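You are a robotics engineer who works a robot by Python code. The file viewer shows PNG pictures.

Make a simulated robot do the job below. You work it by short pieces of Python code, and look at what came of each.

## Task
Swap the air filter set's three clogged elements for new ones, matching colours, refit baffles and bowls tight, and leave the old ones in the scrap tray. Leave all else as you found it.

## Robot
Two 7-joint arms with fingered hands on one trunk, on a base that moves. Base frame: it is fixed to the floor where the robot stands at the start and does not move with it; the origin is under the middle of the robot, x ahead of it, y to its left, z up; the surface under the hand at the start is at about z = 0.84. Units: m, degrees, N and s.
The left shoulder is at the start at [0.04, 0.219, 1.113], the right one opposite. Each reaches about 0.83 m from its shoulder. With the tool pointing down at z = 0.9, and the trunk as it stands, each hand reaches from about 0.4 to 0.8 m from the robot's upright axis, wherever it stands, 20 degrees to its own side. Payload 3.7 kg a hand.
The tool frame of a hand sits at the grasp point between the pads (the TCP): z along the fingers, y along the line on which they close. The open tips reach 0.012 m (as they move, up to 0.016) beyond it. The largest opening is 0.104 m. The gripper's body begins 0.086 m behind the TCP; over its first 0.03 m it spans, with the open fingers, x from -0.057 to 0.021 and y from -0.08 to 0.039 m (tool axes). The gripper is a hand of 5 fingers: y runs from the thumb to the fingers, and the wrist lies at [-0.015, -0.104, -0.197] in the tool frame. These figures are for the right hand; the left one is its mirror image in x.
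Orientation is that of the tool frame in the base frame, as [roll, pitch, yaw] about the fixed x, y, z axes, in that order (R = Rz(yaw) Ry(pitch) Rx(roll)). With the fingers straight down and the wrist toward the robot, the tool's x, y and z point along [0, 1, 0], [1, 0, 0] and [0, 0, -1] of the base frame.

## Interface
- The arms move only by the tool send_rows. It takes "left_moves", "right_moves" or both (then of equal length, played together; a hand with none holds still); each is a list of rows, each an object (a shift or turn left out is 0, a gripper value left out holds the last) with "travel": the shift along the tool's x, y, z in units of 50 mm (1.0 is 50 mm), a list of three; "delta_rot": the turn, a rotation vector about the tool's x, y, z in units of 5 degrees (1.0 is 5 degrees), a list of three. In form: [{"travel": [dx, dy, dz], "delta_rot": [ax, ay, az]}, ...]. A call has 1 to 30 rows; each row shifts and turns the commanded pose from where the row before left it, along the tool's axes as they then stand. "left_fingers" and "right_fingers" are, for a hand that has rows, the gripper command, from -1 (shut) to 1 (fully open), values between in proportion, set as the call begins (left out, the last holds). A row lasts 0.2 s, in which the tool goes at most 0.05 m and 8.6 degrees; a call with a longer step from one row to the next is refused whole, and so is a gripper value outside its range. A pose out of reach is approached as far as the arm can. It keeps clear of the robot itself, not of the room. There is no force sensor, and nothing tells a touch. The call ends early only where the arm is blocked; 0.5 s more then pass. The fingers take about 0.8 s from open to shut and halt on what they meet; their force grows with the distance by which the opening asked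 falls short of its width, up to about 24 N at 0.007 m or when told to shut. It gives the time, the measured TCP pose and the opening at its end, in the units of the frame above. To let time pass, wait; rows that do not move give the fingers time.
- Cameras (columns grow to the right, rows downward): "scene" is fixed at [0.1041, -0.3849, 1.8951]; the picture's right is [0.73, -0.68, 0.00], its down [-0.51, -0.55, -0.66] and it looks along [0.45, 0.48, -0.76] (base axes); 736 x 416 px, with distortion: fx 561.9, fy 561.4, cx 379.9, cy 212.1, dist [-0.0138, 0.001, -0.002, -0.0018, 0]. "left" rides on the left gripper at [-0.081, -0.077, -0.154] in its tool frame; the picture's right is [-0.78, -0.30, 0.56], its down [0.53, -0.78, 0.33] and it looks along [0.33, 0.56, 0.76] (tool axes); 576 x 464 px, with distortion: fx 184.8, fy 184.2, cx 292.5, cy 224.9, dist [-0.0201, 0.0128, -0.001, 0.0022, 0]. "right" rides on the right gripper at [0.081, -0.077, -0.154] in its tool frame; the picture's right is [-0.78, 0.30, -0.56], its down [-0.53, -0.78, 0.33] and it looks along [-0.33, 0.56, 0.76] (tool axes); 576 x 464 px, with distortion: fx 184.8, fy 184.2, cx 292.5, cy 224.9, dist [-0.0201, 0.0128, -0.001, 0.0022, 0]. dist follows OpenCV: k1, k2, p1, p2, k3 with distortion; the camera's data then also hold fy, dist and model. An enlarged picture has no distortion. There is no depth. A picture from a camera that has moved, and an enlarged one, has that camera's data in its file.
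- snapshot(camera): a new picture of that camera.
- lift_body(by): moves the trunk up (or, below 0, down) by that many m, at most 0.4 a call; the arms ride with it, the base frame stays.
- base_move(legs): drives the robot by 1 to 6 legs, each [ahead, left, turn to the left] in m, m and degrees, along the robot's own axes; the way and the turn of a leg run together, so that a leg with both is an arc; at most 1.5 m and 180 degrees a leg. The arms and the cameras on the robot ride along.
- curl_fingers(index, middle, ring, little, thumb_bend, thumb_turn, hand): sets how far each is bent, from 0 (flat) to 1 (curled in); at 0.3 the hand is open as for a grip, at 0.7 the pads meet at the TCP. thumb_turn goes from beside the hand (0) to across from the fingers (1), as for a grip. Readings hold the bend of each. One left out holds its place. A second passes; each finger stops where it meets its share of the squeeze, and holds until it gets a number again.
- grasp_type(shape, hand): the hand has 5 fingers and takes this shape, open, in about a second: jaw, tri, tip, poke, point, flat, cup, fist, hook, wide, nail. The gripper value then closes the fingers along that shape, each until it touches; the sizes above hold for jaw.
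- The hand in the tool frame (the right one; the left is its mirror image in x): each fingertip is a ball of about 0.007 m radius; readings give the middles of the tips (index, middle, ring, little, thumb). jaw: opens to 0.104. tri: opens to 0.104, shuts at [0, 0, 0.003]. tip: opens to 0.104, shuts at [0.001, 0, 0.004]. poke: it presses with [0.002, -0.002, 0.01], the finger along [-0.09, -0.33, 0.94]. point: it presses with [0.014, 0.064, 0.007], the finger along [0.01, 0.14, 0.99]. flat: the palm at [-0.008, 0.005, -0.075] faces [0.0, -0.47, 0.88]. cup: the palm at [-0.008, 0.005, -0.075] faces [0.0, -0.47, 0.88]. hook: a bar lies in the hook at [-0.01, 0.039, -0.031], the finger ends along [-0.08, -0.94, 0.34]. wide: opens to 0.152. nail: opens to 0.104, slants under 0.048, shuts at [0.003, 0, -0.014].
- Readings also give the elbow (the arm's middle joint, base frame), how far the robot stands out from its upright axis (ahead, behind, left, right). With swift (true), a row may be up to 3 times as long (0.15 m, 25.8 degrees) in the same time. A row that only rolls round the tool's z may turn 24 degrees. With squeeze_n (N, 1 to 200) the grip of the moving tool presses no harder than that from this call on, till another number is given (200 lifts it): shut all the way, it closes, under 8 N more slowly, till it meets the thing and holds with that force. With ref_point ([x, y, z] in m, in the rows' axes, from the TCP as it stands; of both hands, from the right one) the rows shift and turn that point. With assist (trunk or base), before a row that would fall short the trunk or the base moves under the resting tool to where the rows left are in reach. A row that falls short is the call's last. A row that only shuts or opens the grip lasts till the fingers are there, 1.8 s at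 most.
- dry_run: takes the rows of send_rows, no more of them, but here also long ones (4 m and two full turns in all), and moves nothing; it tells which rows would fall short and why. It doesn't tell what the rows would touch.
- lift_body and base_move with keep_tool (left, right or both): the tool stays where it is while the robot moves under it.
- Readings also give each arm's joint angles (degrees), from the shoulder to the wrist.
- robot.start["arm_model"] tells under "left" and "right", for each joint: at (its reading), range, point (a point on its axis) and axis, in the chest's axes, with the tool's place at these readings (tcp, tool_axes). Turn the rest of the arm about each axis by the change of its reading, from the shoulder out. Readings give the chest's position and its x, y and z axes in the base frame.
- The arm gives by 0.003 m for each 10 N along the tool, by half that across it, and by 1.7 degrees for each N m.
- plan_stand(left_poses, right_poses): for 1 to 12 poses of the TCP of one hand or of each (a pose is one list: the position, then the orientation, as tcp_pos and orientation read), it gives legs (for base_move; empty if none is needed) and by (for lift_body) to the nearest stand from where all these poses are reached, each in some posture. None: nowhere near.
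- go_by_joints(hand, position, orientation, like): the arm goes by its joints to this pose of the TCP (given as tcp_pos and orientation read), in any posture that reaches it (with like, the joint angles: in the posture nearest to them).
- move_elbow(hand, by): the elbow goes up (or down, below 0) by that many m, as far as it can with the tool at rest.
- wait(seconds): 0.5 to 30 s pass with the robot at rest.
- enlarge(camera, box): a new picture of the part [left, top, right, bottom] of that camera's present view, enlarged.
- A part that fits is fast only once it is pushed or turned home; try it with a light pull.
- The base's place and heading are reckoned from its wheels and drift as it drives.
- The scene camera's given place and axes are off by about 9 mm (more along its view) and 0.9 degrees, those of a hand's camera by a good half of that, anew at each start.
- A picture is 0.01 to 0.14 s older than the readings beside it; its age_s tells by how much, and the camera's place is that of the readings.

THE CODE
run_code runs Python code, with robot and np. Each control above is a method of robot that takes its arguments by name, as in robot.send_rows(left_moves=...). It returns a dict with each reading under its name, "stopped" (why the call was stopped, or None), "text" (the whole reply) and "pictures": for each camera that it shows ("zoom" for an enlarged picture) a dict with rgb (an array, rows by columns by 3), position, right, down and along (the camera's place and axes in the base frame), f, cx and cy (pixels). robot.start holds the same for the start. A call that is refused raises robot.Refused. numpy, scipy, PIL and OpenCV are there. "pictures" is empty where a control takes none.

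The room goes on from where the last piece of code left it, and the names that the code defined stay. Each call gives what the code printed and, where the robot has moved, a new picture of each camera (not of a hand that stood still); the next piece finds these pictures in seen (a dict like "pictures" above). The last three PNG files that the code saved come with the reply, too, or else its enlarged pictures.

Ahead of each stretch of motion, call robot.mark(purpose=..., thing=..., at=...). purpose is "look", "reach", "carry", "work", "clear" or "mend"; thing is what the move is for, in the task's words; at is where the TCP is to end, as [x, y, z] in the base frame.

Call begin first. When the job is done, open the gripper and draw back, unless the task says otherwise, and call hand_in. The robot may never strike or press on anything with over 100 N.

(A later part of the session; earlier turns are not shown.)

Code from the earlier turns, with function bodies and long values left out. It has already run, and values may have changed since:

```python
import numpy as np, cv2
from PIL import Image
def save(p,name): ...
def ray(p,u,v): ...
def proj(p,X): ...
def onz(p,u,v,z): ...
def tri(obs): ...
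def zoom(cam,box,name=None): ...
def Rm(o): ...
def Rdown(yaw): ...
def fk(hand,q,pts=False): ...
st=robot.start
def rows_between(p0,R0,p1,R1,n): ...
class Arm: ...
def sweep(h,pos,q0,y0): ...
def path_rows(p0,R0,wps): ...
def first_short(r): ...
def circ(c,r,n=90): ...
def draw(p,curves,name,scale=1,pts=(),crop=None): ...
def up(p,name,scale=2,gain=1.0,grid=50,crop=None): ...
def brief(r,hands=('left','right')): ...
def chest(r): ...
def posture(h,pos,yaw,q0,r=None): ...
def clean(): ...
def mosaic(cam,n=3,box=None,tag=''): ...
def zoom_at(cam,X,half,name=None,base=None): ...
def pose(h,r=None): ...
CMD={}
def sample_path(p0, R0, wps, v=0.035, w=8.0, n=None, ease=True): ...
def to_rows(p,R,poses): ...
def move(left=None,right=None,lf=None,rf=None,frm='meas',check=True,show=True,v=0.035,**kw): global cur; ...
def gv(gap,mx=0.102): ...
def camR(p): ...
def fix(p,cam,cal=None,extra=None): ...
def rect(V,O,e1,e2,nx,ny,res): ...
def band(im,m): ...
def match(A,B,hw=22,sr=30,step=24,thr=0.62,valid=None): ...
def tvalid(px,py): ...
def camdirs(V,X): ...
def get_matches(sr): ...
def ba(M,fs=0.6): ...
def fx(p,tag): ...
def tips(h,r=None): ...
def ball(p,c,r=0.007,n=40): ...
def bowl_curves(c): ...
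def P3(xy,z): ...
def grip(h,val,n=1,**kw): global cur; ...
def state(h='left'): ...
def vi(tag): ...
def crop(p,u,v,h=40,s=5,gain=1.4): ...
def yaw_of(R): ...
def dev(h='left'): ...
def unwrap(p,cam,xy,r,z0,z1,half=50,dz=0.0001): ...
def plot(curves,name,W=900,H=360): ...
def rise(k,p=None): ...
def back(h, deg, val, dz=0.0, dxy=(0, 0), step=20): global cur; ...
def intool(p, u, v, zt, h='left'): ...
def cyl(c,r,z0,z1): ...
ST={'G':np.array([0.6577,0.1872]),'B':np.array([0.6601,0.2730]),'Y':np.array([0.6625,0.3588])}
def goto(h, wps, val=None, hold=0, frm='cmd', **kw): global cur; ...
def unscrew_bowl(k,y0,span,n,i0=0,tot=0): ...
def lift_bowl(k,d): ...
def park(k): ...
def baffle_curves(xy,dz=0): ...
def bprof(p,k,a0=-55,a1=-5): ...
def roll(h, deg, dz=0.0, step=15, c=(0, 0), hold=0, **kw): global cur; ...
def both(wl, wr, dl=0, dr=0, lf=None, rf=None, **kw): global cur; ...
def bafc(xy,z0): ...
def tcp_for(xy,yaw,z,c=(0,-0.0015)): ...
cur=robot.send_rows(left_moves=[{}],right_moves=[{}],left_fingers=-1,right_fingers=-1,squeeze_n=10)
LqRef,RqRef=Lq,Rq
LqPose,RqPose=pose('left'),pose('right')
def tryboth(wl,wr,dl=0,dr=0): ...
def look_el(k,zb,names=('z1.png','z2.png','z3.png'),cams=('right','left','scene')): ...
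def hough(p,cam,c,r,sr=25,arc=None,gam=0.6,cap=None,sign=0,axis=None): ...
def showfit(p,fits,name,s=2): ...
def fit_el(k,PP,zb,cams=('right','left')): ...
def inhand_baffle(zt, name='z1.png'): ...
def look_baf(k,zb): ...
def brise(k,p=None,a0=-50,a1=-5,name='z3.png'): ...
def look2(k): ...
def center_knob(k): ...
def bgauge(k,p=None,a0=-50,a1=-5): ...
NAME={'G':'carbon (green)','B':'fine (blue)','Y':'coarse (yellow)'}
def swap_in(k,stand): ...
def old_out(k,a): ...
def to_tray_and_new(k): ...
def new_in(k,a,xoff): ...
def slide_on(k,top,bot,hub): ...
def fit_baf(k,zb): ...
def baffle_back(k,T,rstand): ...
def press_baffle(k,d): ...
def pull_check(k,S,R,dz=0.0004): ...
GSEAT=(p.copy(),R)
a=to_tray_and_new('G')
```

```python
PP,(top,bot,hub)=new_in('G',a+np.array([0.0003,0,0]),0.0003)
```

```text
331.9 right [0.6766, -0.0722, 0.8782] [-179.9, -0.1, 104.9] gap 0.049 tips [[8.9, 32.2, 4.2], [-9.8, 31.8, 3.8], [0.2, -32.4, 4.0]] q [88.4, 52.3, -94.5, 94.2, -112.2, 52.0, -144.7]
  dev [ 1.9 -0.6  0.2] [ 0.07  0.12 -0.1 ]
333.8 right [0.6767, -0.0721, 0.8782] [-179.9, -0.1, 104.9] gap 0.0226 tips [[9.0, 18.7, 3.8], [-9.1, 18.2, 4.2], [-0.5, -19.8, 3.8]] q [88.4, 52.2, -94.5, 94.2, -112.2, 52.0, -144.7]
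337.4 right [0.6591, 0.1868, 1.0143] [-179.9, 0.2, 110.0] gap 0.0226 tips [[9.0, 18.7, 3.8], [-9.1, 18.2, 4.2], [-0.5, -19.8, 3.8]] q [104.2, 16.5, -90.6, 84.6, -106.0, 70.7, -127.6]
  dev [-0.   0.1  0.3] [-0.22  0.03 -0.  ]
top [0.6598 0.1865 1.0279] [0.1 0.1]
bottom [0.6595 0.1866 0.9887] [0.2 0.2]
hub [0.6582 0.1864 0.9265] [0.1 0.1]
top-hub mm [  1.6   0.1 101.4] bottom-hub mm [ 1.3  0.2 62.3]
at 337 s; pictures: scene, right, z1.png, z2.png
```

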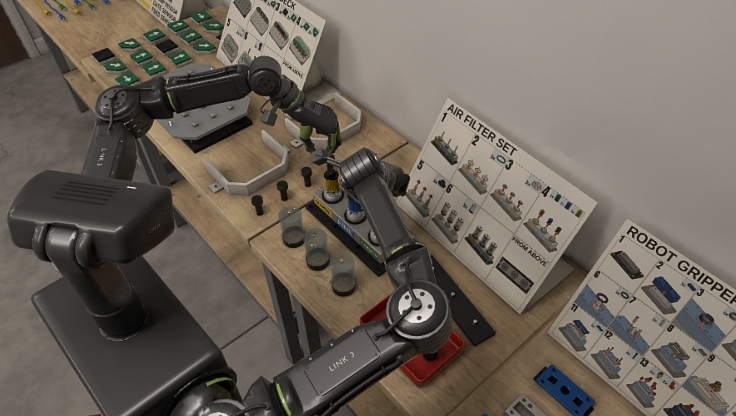

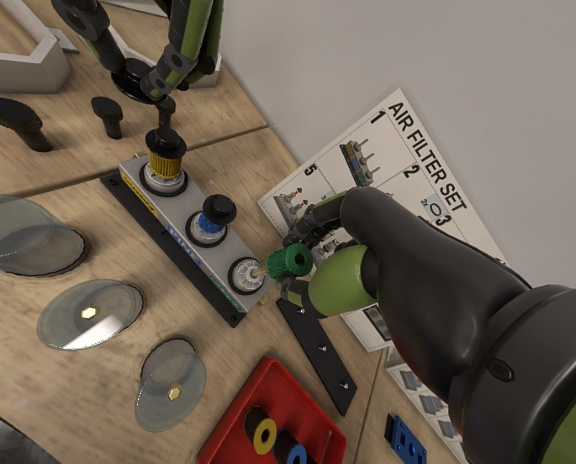

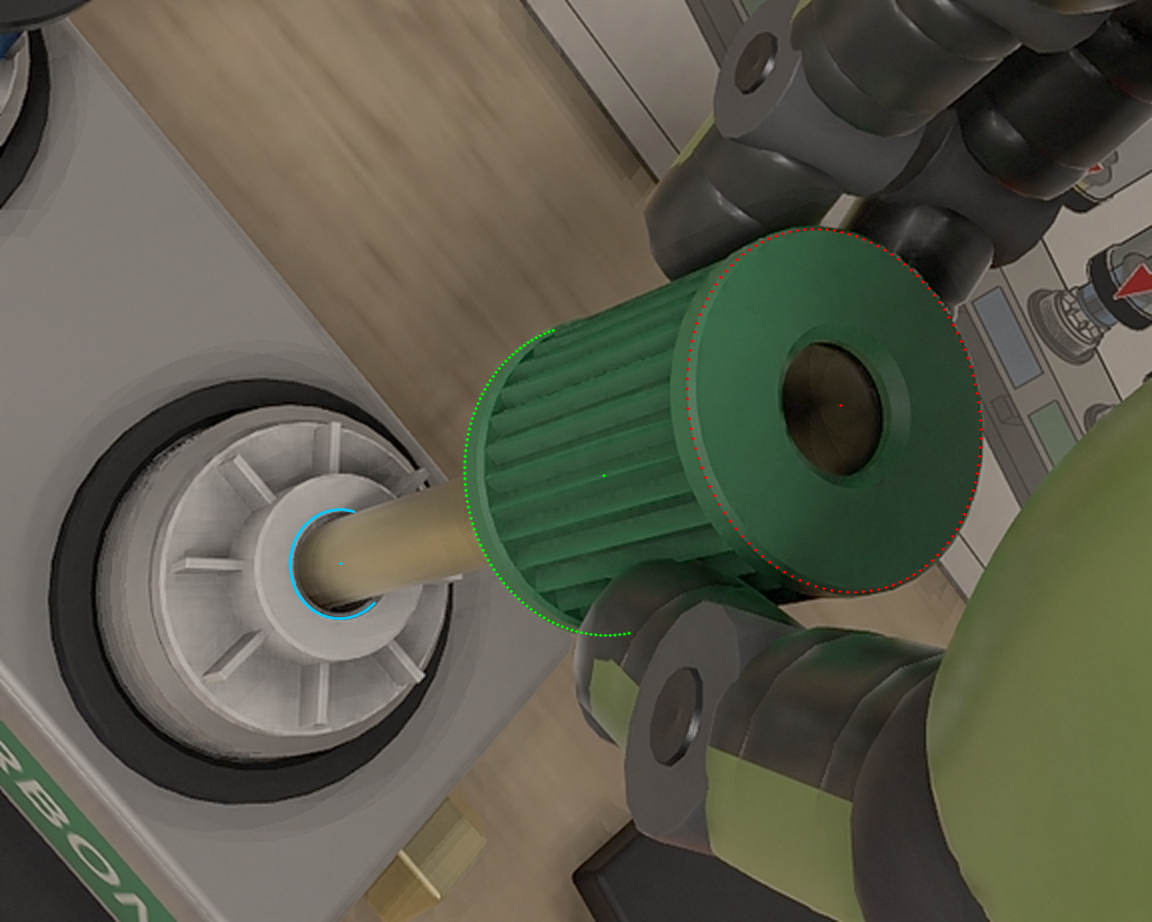

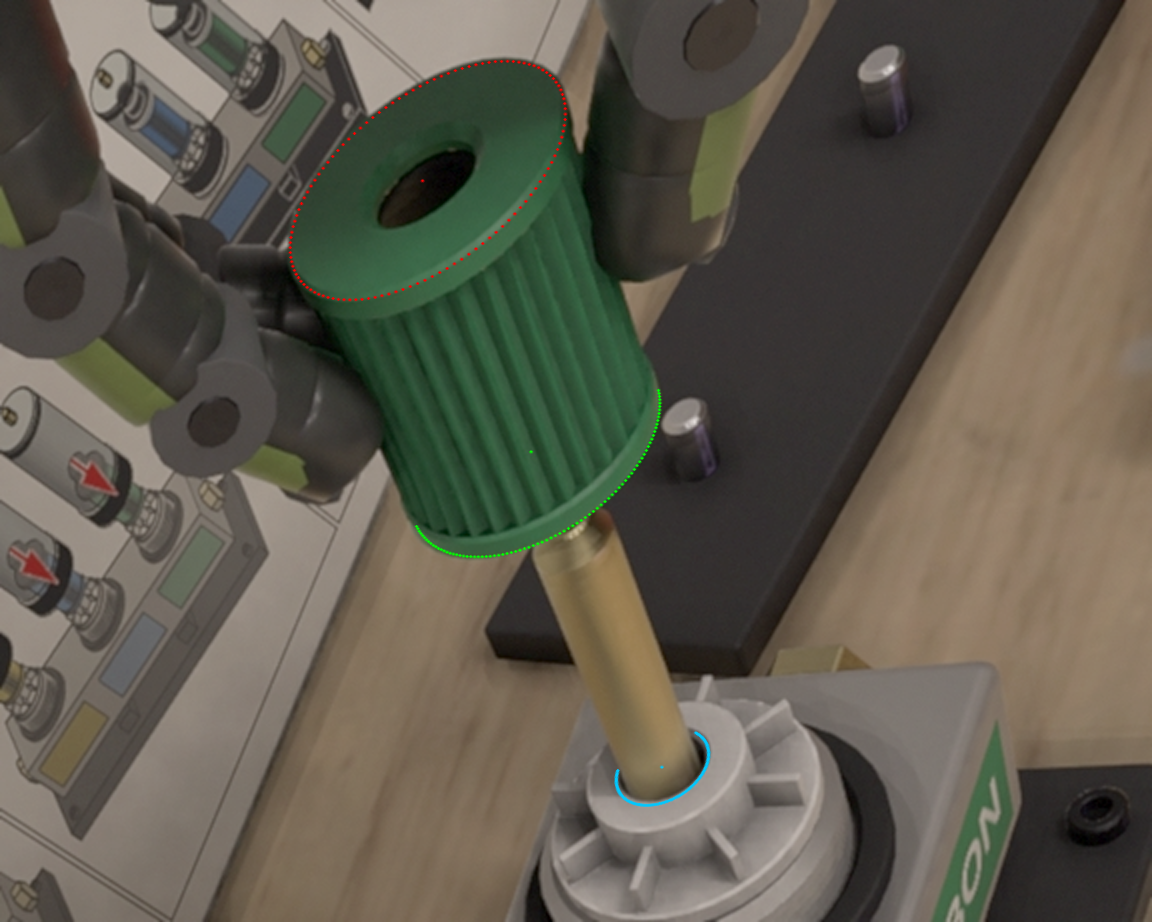

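```python
slide_on('G',top,bot-[0,0,0.001],hub)
a,b=inhand_baffle(GSEAT[0][2]+0.0011-0.969,'z3.png')
```

```text
339.6 right [0.6575, 0.187, 0.9534] [-180.0, 0.2, 110.0] gap 0.0226 tips [[9.0, 18.7, 3.8], [-8.8, 17.3, 2.7], [1.0, -20.6, 3.4]] q [98.8, 17.4, -94.1, 87.6, -112.4, 66.2, -123.2]
  dev [-0.2  0.4  1. ] [-0.19 -0.07  0.  ]
knob top in tool [ 3.3 -3.3 -0.7] disc [ 2.6 -3.8 13.4]
at 340 s; pictures: scene, right, z1.png, z2.png, z3.png
```

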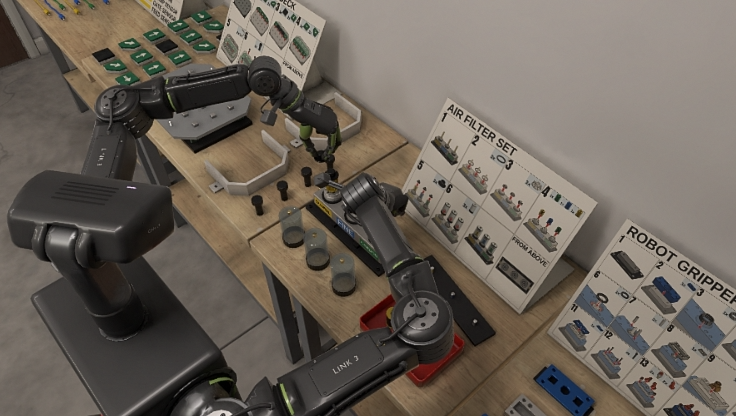

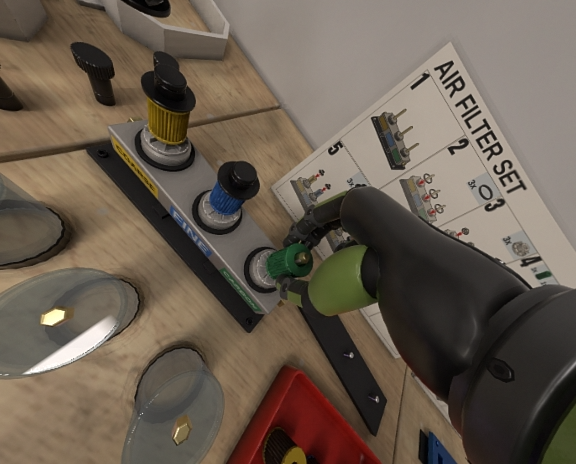

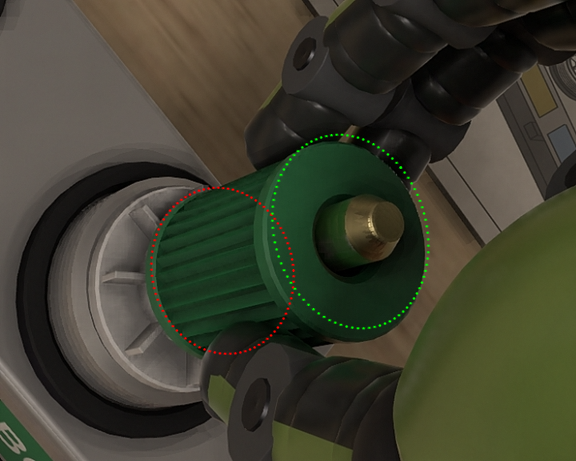

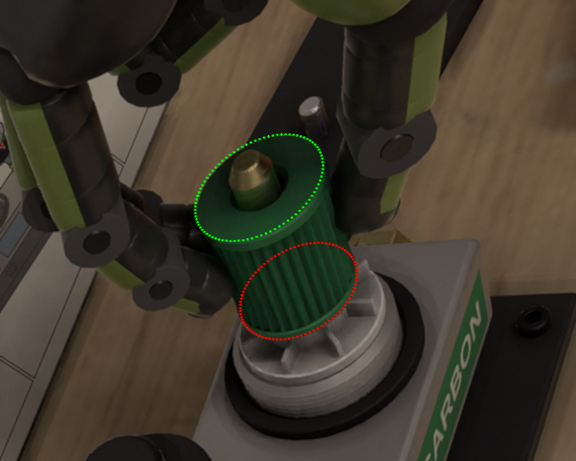

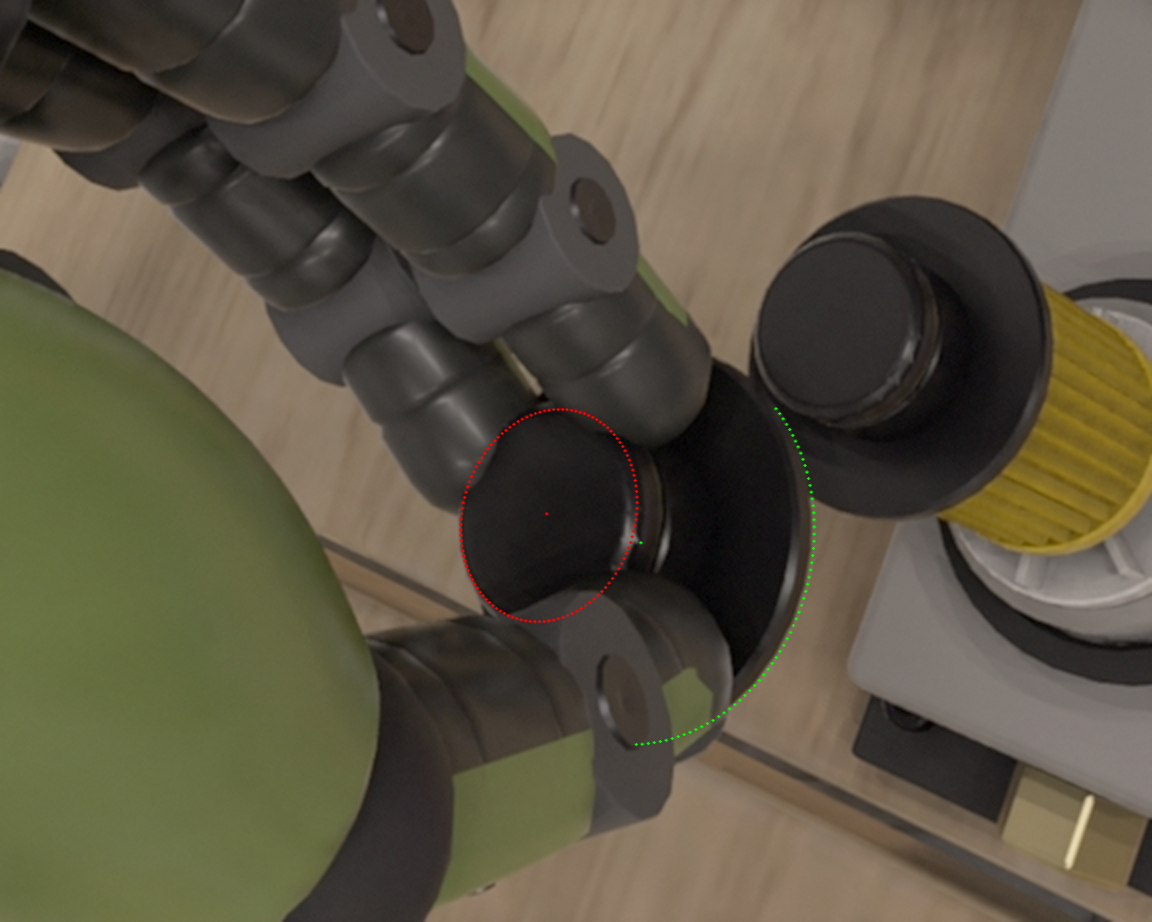

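```python
for i in range(2):
    r=robot.snapshot(camera='left');p=r['pictures']['left'];P,R=pose('left')
    print(R.T@(p['position']-P),(R.T@camR(p)).round(4).tolist())
print(r['text'])
for h in ['left','right']:
    p=st['pictures'][h];P,R=pose(h,st);print(h,R.T@(p['position']-P),(R.T@camR(p)).round(4).tolist())
P,R=LqPose;print(R.T@(LqRef['position']-P),(R.T@camR(LqRef)).round(4).tolist())
P,R=RqPose;print(R.T@(RqRef['position']-P),(R.T@camR(RqRef)).round(4).tolist())
```

```text
[-0.0811 -0.0786 -0.1549] [[-0.7762, 0.5339, 0.3353], [-0.2942, -0.7771, 0.5564], [0.5576, 0.3332, 0.7603]]
[-0.0811 -0.0786 -0.1549] [[-0.7762, 0.5339, 0.3353], [-0.2942, -0.7771, 0.5564], [0.5576, 0.3332, 0.7603]]
taken
left [-0.0836 -0.0787 -0.1532] [[-0.7773, 0.5324, 0.3352], [-0.2922, -0.7773, 0.5571], [0.5571, 0.3351, 0.7598]]
right [ 0.0812 -0.0777 -0.153 ] [[-0.7758, -0.5357, -0.3335], [0.2965, -0.776, 0.5566], [-0.557, 0.333, 0.7609]]
[-0.0817 -0.0771 -0.1542] [[-0.7776, 0.5332, 0.3332], [-0.2956, -0.7777, 0.5548], [0.555, 0.3329, 0.7623]]
[ 0.0805 -0.0783 -0.1523] [[-0.7777, -0.5341, -0.3316], [0.2959, -0.7763, 0.5566], [-0.5547, 0.3347, 0.7618]]
at 340 s; pictures: none, as the robot has not moved
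```

```python
U,_,V_=np.linalg.svd(np.array([[-0.7771,0.5336,0.3338],[-0.2948,-0.777,0.5562],[0.5562,0.3337,0.7611]]));MR=U@V_;MP=np.array([-0.0812,-0.0774,-0.1538])
def toolcam(p):
    q=dict(p);q['position']=MP.copy();q['right'],q['down'],q['along']=MR.T;return fix(q,'left')
def intool(p,u,v,zt,h='left'):
    o,d=ray(toolcam(p),u,v);return o+d*(zt-o[2])/d[2]
a,b=inhand_baffle(GSEAT[0][2]+0.0011-0.969,'z3.png')
T=GSEAT[0]-GSEAT[1]@np.array([0.0018,0.0003,0])+[0,0,0.001]
d1,d2=baffle_back('G',T,(P3([0.64,-0.06],1.04),Rdown(120)))
```

```text
knob top in tool [ 2.2 -2.7 -0.7] disc [ 1.6 -3.3 13.4]
342.0 right [0.6583, 0.1856, 1.0152] [-179.9, 0.2, 110.0] gap 0.0496 tips [[9.3, 31.5, 4.0], [-8.4, 32.1, 2.9], [-0.3, -33.1, 3.6]] q [104.3, 16.8, -90.4, 85.0, -106.0, 70.9, -127.4]
  dev [ 0.6 -1.   0.2] [-0.22  0.03 -0.  ]
345.4 left [0.6598, 0.1854, 1.0002] [-179.9, 0.1, 45.1] gap 0.0088 tips [[-9.4, 5.2, 3.3], [8.1, 9.0, 3.7], [-0.1, -18.0, 3.4]] q [108.9, 26.1, -101.8, 84.8, 97.8, -52.1, 15.0]
  dev [ 1.9 -0.4 -0.1] [-0.    0.14  0.1 ]
345.4 right [0.6413, -0.0592, 1.0408] [-179.9, 0.0, 120.0] gap 0.0496 tips [[9.3, 31.5, 4.0], [-8.4, 32.1, 2.9], [-0.3, -33.1, 3.6]] q [102.3, 53.9, -83.1, 94.9, -89.5, 69.6, -167.0]
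  dev [1.3 0.8 0.8] [-0.05  0.09 -0.  ]
disc - axis mm [ 0.6  1.3 18.8] [0.4 0.5 0.8]
knob - axis mm [ 1.9  2.1 14.2] [0.3 0.3]
at 345 s; pictures: scene, right, left, z1.png, z2.png, z3.png
```

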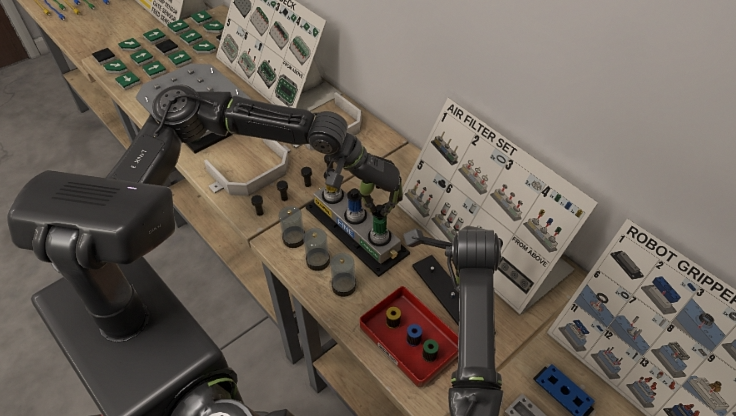

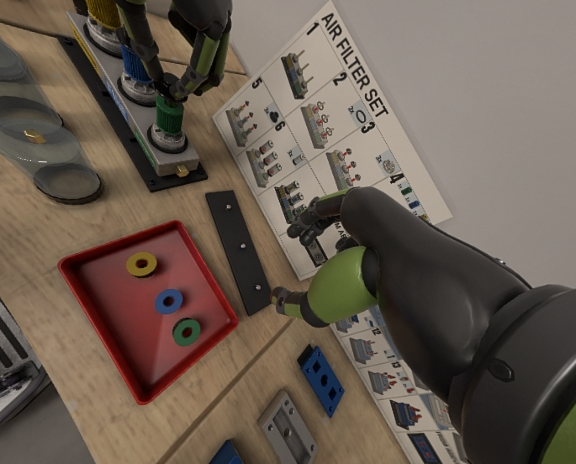

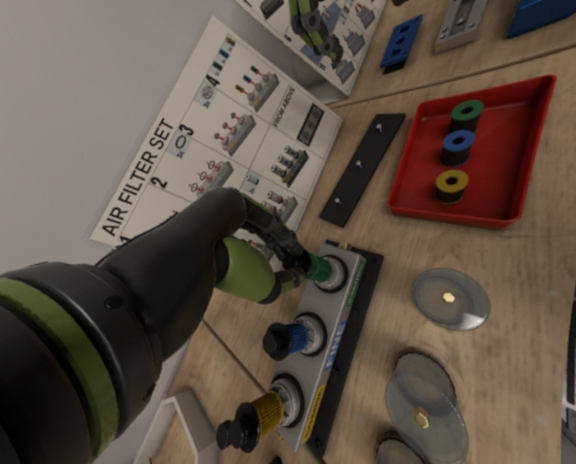

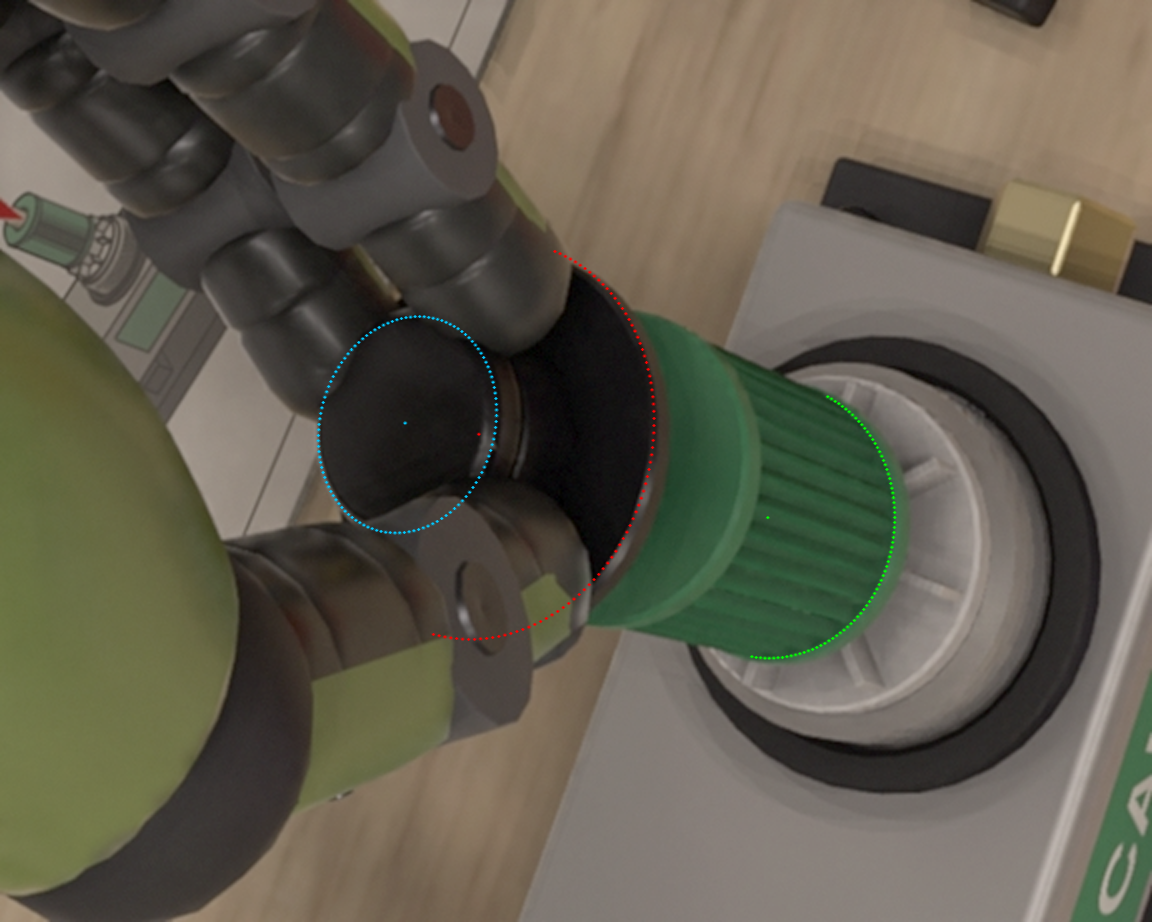

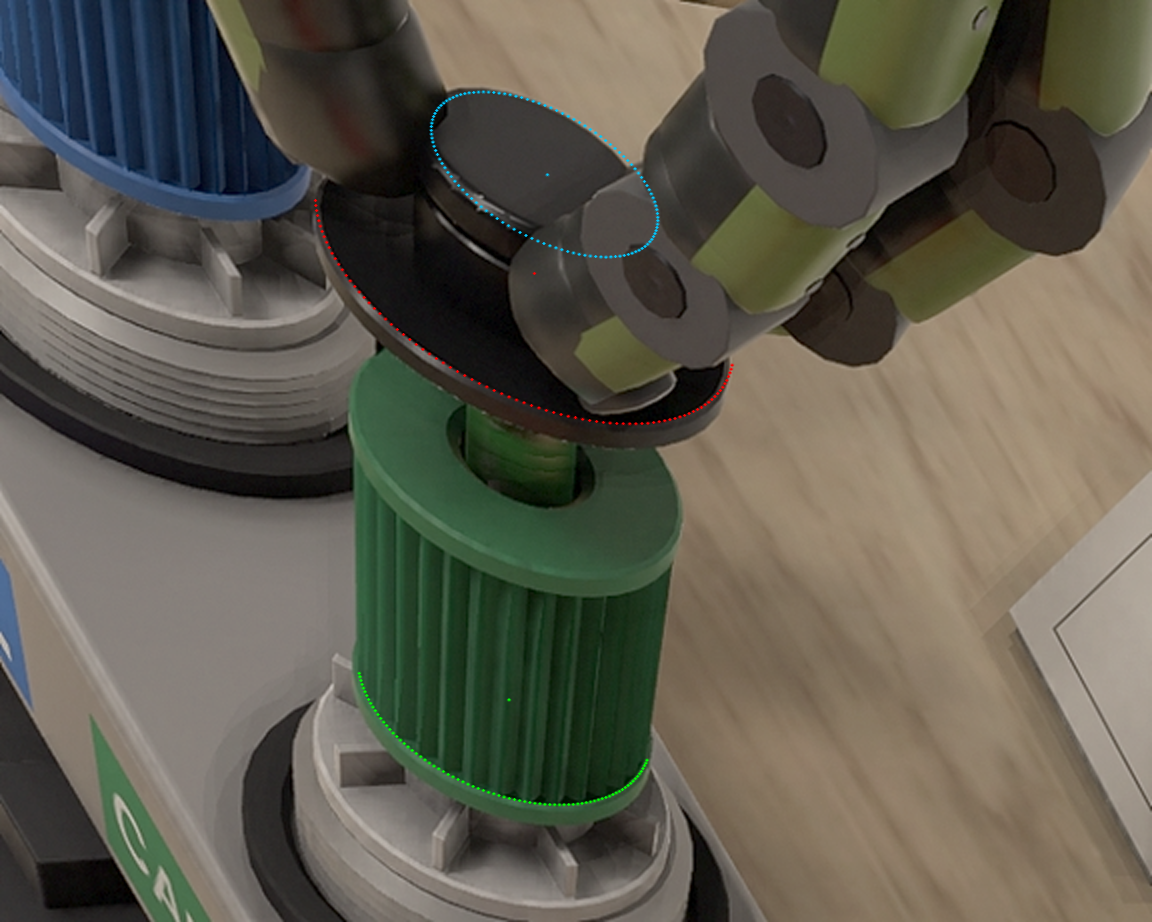

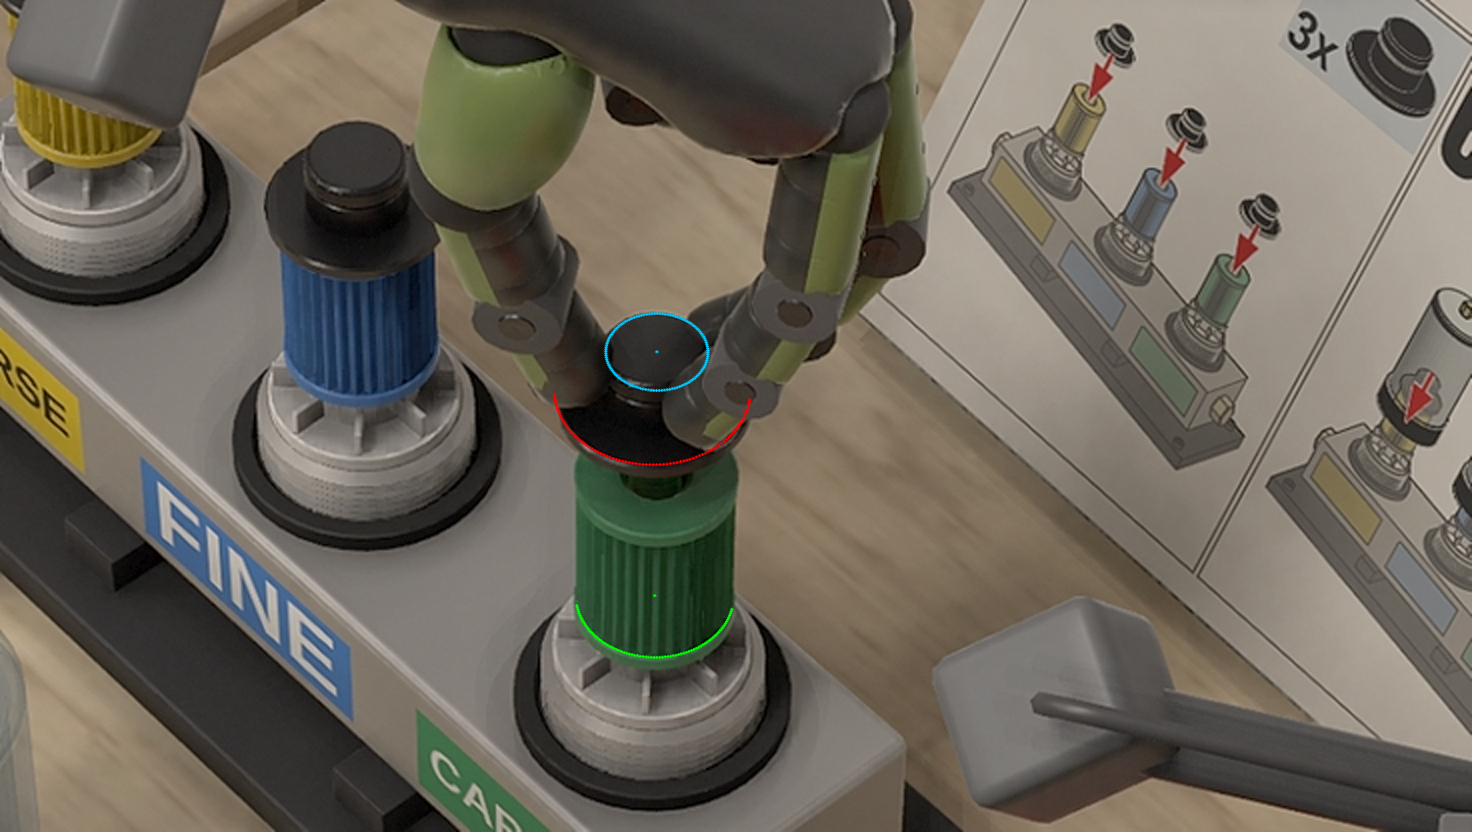

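```python
S,R=press_baffle('G',(-0.0004,-0.0007))
```

```text
346.7 left [0.6587, 0.1832, 0.9844] [-179.9, 0.1, 45.1] gap 0.0088 tips [[-9.4, 5.2, 3.3], [8.1, 9.0, 3.7], [-0.1, -18.0, 3.4]] q [107.5, 26.1, -102.4, 85.6, 96.0, -50.7, 16.1]
  dev [ 1.2 -1.9  1.6] [-0.    0.14  0.1 ]
347.7 left [0.6582, 0.183, 0.9808] [179.8, 0.0, 45.3] gap 0.0085 tips [[-8.0, 4.8, 3.9], [9.6, 7.2, 3.6], [-0.1, -18.0, 3.4]] q [107.1, 26.2, -102.5, 85.8, 95.2, -50.1, 16.5]
  dev [ 0.7 -2.1  5.5] [-0.14 -0.14  0.3 ]
(array([0.9724]), array([0.9724]))
at 348 s; pictures: scene, left, z1.png, z2.png
```

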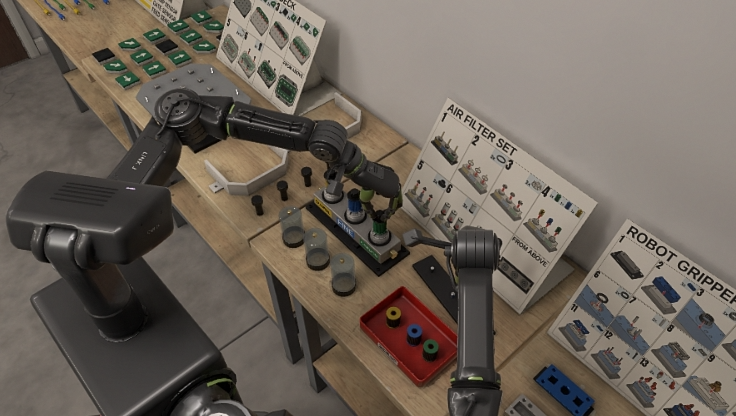

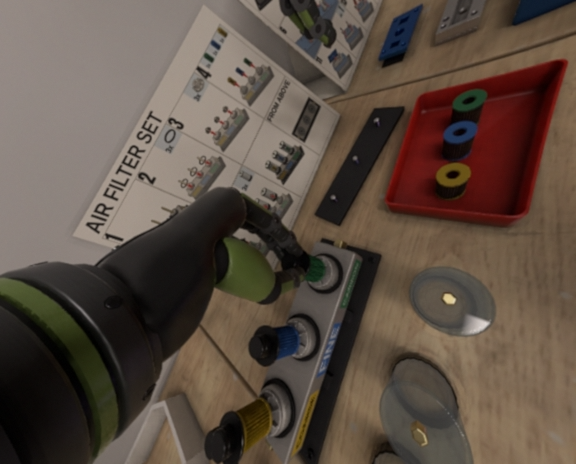

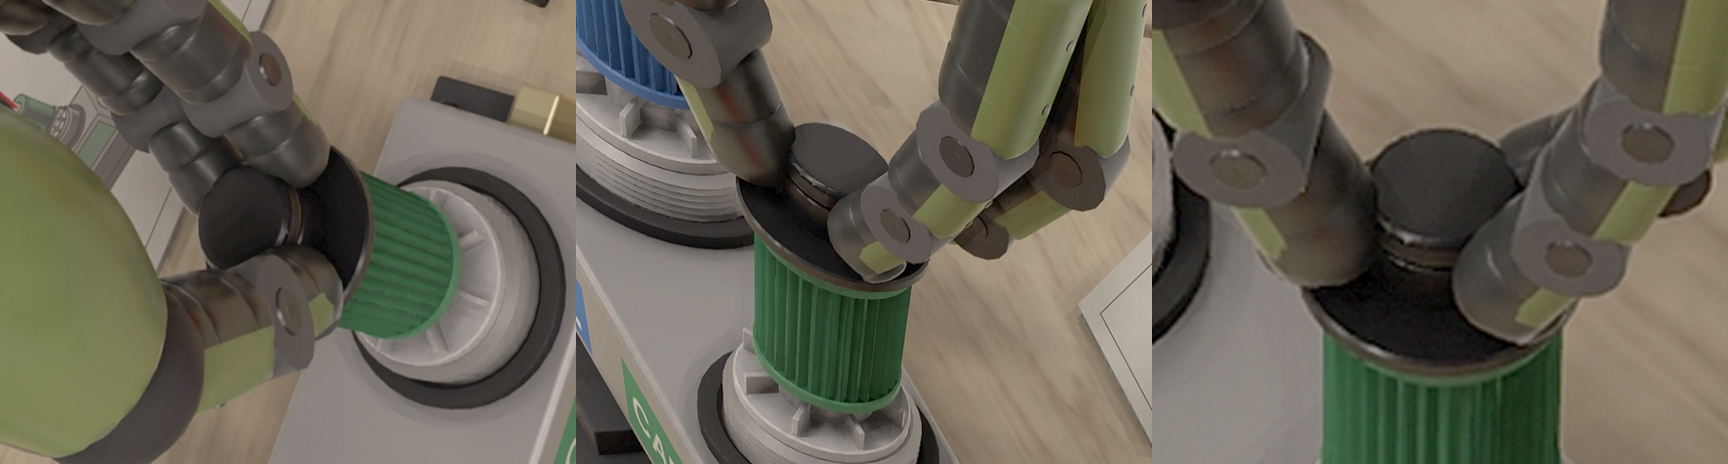

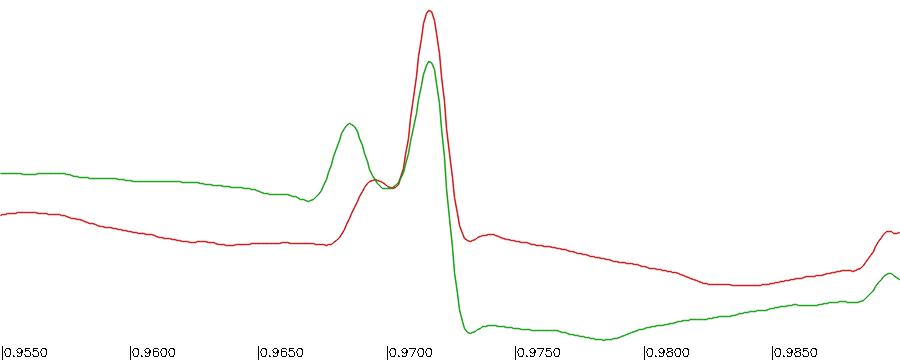

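```python
ok=pull_check('G',S,R,0.0008);print(ok)
Sp=zoom('scene',[270,200,370,300],'z2.png');Lp=zoom('left',[370,250,540,464],'z3.png')
```

```text
349.0 left [0.6585, 0.1841, 0.9817] [-179.8, 0.1, 45.2] gap 0.0091 tips [[-7.9, 5.8, 4.3], [8.9, 9.3, 5.1], [-0.1, -18.0, 3.4]] q [107.2, 26.1, -102.2, 85.7, 95.6, -50.8, 16.3]
  dev [ 1.  -1.  -1.9] [0.07 0.21 0.2 ]
gauge [0.9724] [0.9724]
True
at 349 s; pictures: scene, z1.png, z2.png, z3.png
```

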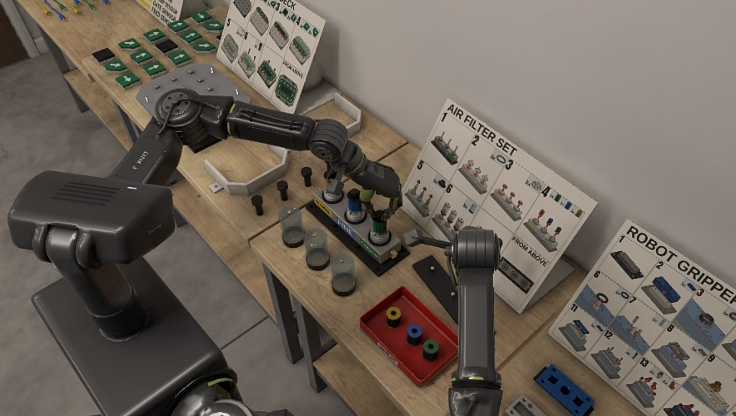

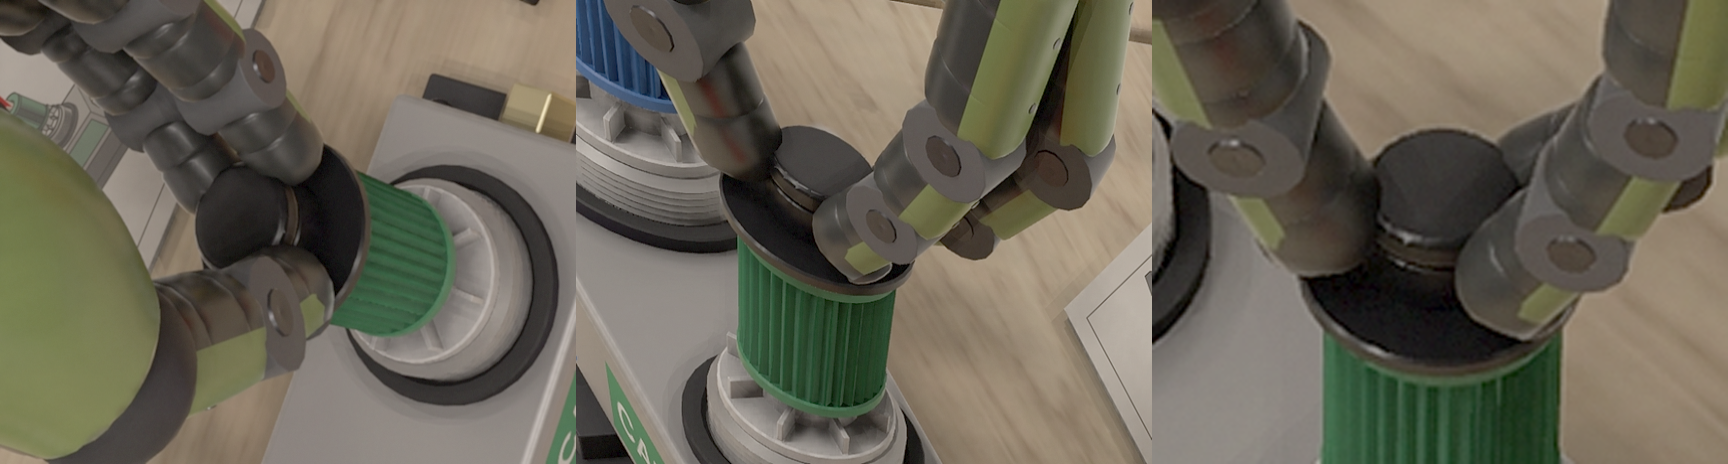

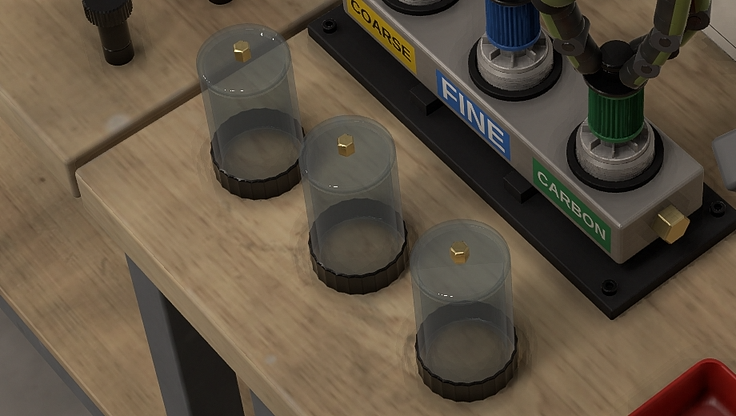

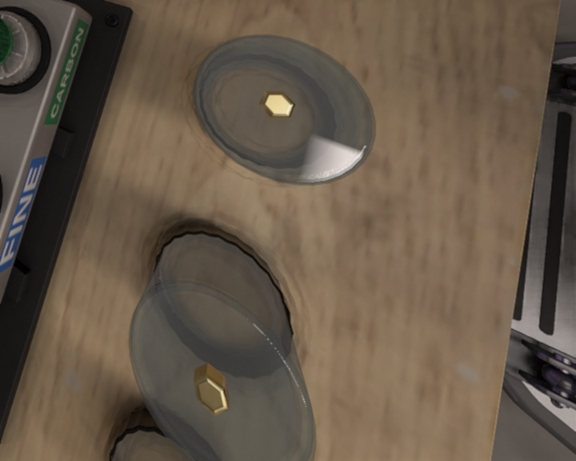

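```python
PB={}
for k,(su,lu) in {'G':((460,248),(279,104)),'B':((346,141),(213,395)),'Y':((241,47),None)}.items():
    X=onz(fix(Sp,'scene'),*su,0.9465);print(k,X, tri([(fix(Sp,'scene'),*su),(fix(Lp,'left'),*lu)]) if lu else '');PB[k]=X[:2]
robot.mark(purpose='clear',thing="carbon station's baffle",at=[0.658,0.186,1.005])
goto('left',[(P3(S,1.005),R,0.012)],val=gv(0.040),hold=2)
p,R=CMD['left'];CMD['left']=(p+[0.001,-0.0013,0],R)
CBW=(0.0003,-0.0018)
def over_bowl(k,via):
    robot.mark(purpose='reach',thing=NAME[k]+" station's bowl",at=[*map(float,PB[k]),0.9265])
    goto('left',via+[(tcp_for(PB[k],100,0.99,CBW),Rdown(100)),(tcp_for(PB[k],100,0.958,CBW),Rdown(100),0.02)],val=gv(0.066),squeeze_n=14)
    zc=CMD['left'][0][2];p=zoom_at('left',P3(PB[k],0.91),48)
    f1=hough(p,'left',P3(PB[k],0.9372),0.0248,14,cap=0.015);f2=hough(p,'left',P3(PB[k],0.8435),0.0278,14,arc=(-85,85),sign=1);showfit(p,[f1,f2],'z1.png')
    a,b=intool(p,*f1[0],zc-0.9372),intool(p,*f2[0],zc-0.8435);print('top',(a*1000).round(1),'foot',(b*1000).round(1));return a,b
a,b=over_bowl('G',[(P3([0.61,0.18],1.015),Rdown(65))])
```

```text
G [0.5318 0.1697 0.9465] (array([0.5319, 0.1704, 0.9456]), [0.00028427383095675233, 0.0002842738309570105])
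B [0.5336 0.2637 0.9465] (array([0.5336, 0.2642, 0.9462]), [0.00032635122148278036, 0.00032635122148264067])
Y [0.5333 0.3541 0.9465] 
351.1 left [0.6591, 0.1841, 1.005] [-179.9, 0.1, 45.1] gap 0.0419 tips [[-8.8, 27.5, 3.8], [8.9, 27.3, 3.9], [-0.7, -28.9, 3.5]] q [109.4, 25.8, -101.7, 84.5, 98.4, -52.5, 14.9]
  dev [ 1.6 -1.   0. ] [-0.    0.14  0.1 ]
353.6 left [0.5322, 0.169, 0.9569] [-179.8, 0.0, 100.3] gap 0.0659 tips [[-9.0, 40.3, 4.4], [9.0, 41.3, 3.5], [-0.2, -42.0, 3.4]] q [122.4, 13.0, -113.2, 115.1, 76.6, -76.1, 113.3]
  dev [-1.4 -0.7 -1.1] [-0.04  0.2   0.3 ]
top [ 1.5  0.6 20.8] foot [  1.4   1.9 114.5]
at 354 s; pictures: scene, left, z1.png
```

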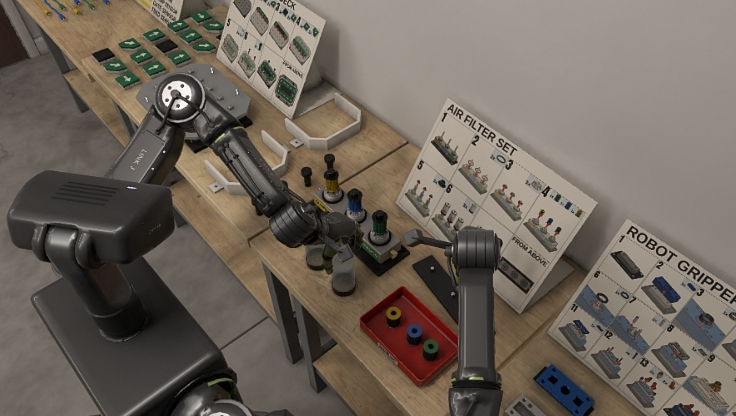

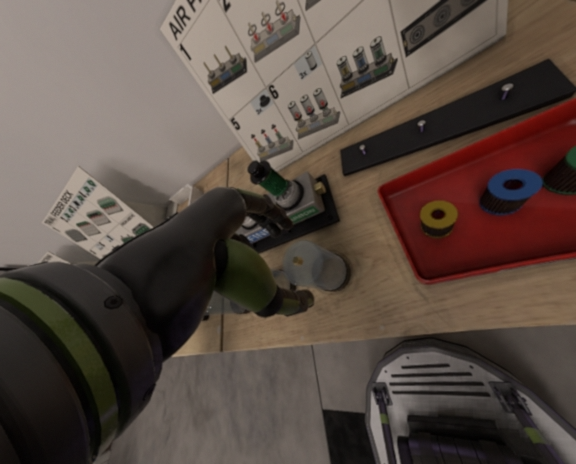

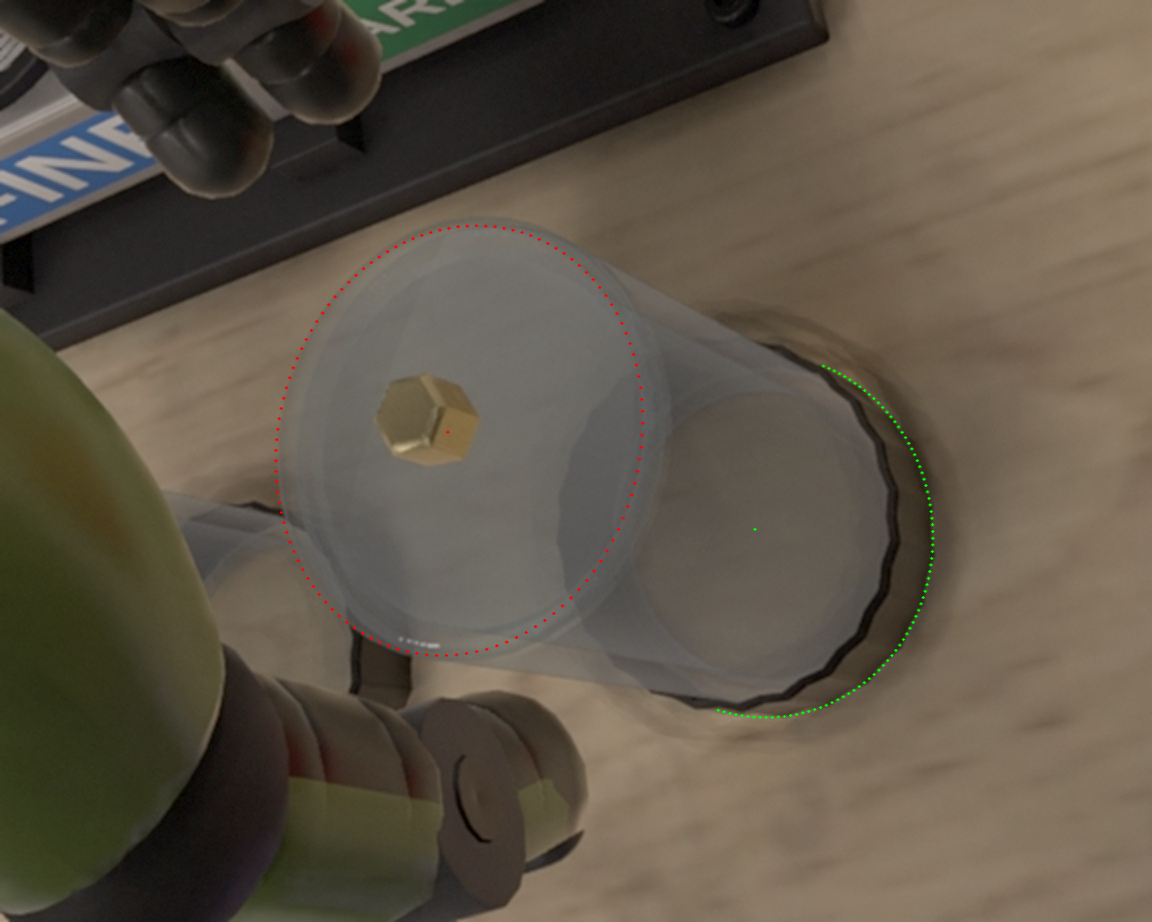

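```python
def hexblob(p,uv,rad=60):
    hsv=cv2.cvtColor(p['rgb'],cv2.COLOR_RGB2HSV).astype(int);im=p['rgb'].astype(float)
    m=((im[...,0]-im[...,2])/(im.sum(2)/3+1)>0.42)&(hsv[...,0]>12)&(hsv[...,0]<32)
    yy,xx=np.mgrid[:m.shape[0],:m.shape[1]];m&=(xx-uv[0])**2+(yy-uv[1])**2<rad**2
    m=cv2.morphologyEx(m.astype(np.uint8),cv2.MORPH_CLOSE,np.ones((5,5),np.uint8))
    cs,_=cv2.findContours(m,cv2.RETR_EXTERNAL,cv2.CHAIN_APPROX_NONE);c=cv2.convexHull(max(cs,key=cv2.contourArea));M_=cv2.moments(c)
    return np.array([M_['m10']/M_['m00'],M_['m01']/M_['m00']]),c[:,0].astype(float)
def hex_intool(ztop,X):
    zc=CMD['left'][0][2];p=zoom_at('left',X,45);u,c=hexblob(p,proj(fix(p,'left'),P3(X,ztop-0.004)),45)
    return intool(p,*u,zc-(ztop-0.004)),p,(u,c)
h_,p_,f_=hex_intool(0.9462,P3(PB['G'],0.93));print((h_*1000).round(1))
CBW=(0.0006,-0.0014)
def pick_bowl(k,h_,yaw):
    p,R=CMD['left'];p=p+R@np.array([h_[0]-CBW[0],h_[1]-CBW[1],0])
    goto('left',[(P3(p,0.948),R,0.01),(P3(p,0.9265),R,0.012)],val=gv(0.062))
    grip('left',-1,n=6,squeeze_n=14);state()
    robot.mark(purpose='carry',thing=NAME[k]+" station's bowl",at=[*map(float,ST[k]),0.995])
    T=tcp_for(ST[k],yaw,0,CBW)
    goto('left',[(P3(p,0.945),R,0.015),(P3(p+[0.015,0,0],1.04),Rdown(100+(yaw-100)*0.3)),(P3(T-[0.05,0,0],1.085),Rdown(100+(yaw-100)*0.7)),(P3(T,1.085),Rdown(yaw),0.025)])
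def fit_bowl(k,zb,name=True):
    # zb: expected height of the ring's underside
    PP={c:zoom_at(c,P3(ST[k],(zb+0.91)/2),h) for c,h in (('left',48),('right',55),('scene',42))};obs=[];obs2=[];FF={}
    for c in PP:
        sr={'left':16,'right':18,'scene':10}[c]
        fo=hough(PP[c],c,P3(ST[k],0.9012),0.0268,sr//2+2,arc=(-80,80),sign=1,gam=1.0,cap=0.2)
        fr=hough(PP[c],c,P3(ST[k],zb+0.0005),0.0277,sr,arc=(-85,85),sign=1,gam=0.8,cap=0.05)
        ft=hough(PP[c],c,P3(ST[k],zb+0.018),0.0272,sr,arc=(-85,85),sign=-1,gam=0.8,cap=0.05)
        showfit(PP[c],[fr,fo,ft],{'left':'z1.png','right':'z2.png','scene':'z3.png'}[c])
        q=dict(fix(PP[c],c));o,d=ray(q,*fo[0]);X=P3(ST[k],0.9012);q['position']=o+(X-o)-d*((X-o)@d)
        obs.append((q,*fr[0]));obs2.append((q,*ft[0]))
    X,e=tri(obs);print('ring underside - axis mm',((X-P3(ST[k],0.905))*1000).round(1),(np.array(e)*1000).round(1))
    X2,e=tri(obs2);print('ring top - axis mm',((X2-P3(ST[k],0.9225))*1000).round(1),(np.array(e)*1000).round(1))
    return X-P3(ST[k],0.905),X2-P3(ST[k],0.9225)
pick_bowl('G',h_,148)
d1,d2=fit_bowl('G',1.085-0.0835)
```

```text
[ 1.   0.8 15.8]
354.8 left [0.5342, 0.1702, 0.9263] [-179.8, 0.0, 100.3] gap 0.0627 tips [[-9.6, 39.3, 4.1], [8.6, 38.8, 3.8], [0.0, -40.1, 2.9]] q [119.6, 11.7, -116.5, 115.2, 72.4, -74.1, 116.5]
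  dev [-1.5 -0.3 -0.2] [-0.04  0.2   0.3 ]
357.0 left [0.5341, 0.1703, 0.9262] [-179.8, 0.0, 100.3] gap 0.0439 tips [[-8.8, 27.6, 3.4], [8.6, 29.4, 3.8], [-0.6, -30.8, 3.0]] q [119.6, 11.7, -116.5, 115.3, 72.4, -74.1, 116.6]
360.2 left [0.6594, 0.1882, 1.0835] [-179.8, -0.3, 147.9] gap 0.0434 tips [[-8.8, 27.6, 3.4], [10.0, 27.8, 3.4], [-1.2, -31.1, 2.7]] q [122.0, -4.1, -111.1, 57.3, 94.1, -103.4, 109.0]
  dev [ 0.4  0.1 -1.5] [-0.01  0.36 -0.1 ]
ring underside - axis mm [ 0.1 -0.3 98.9] [0.2 0.3 0.2]
ring top - axis mm [ 0.1  1.1 97.1] [0.1 0.3 0.2]
at 360 s; pictures: scene, left, z1.png, z2.png, z3.png
```

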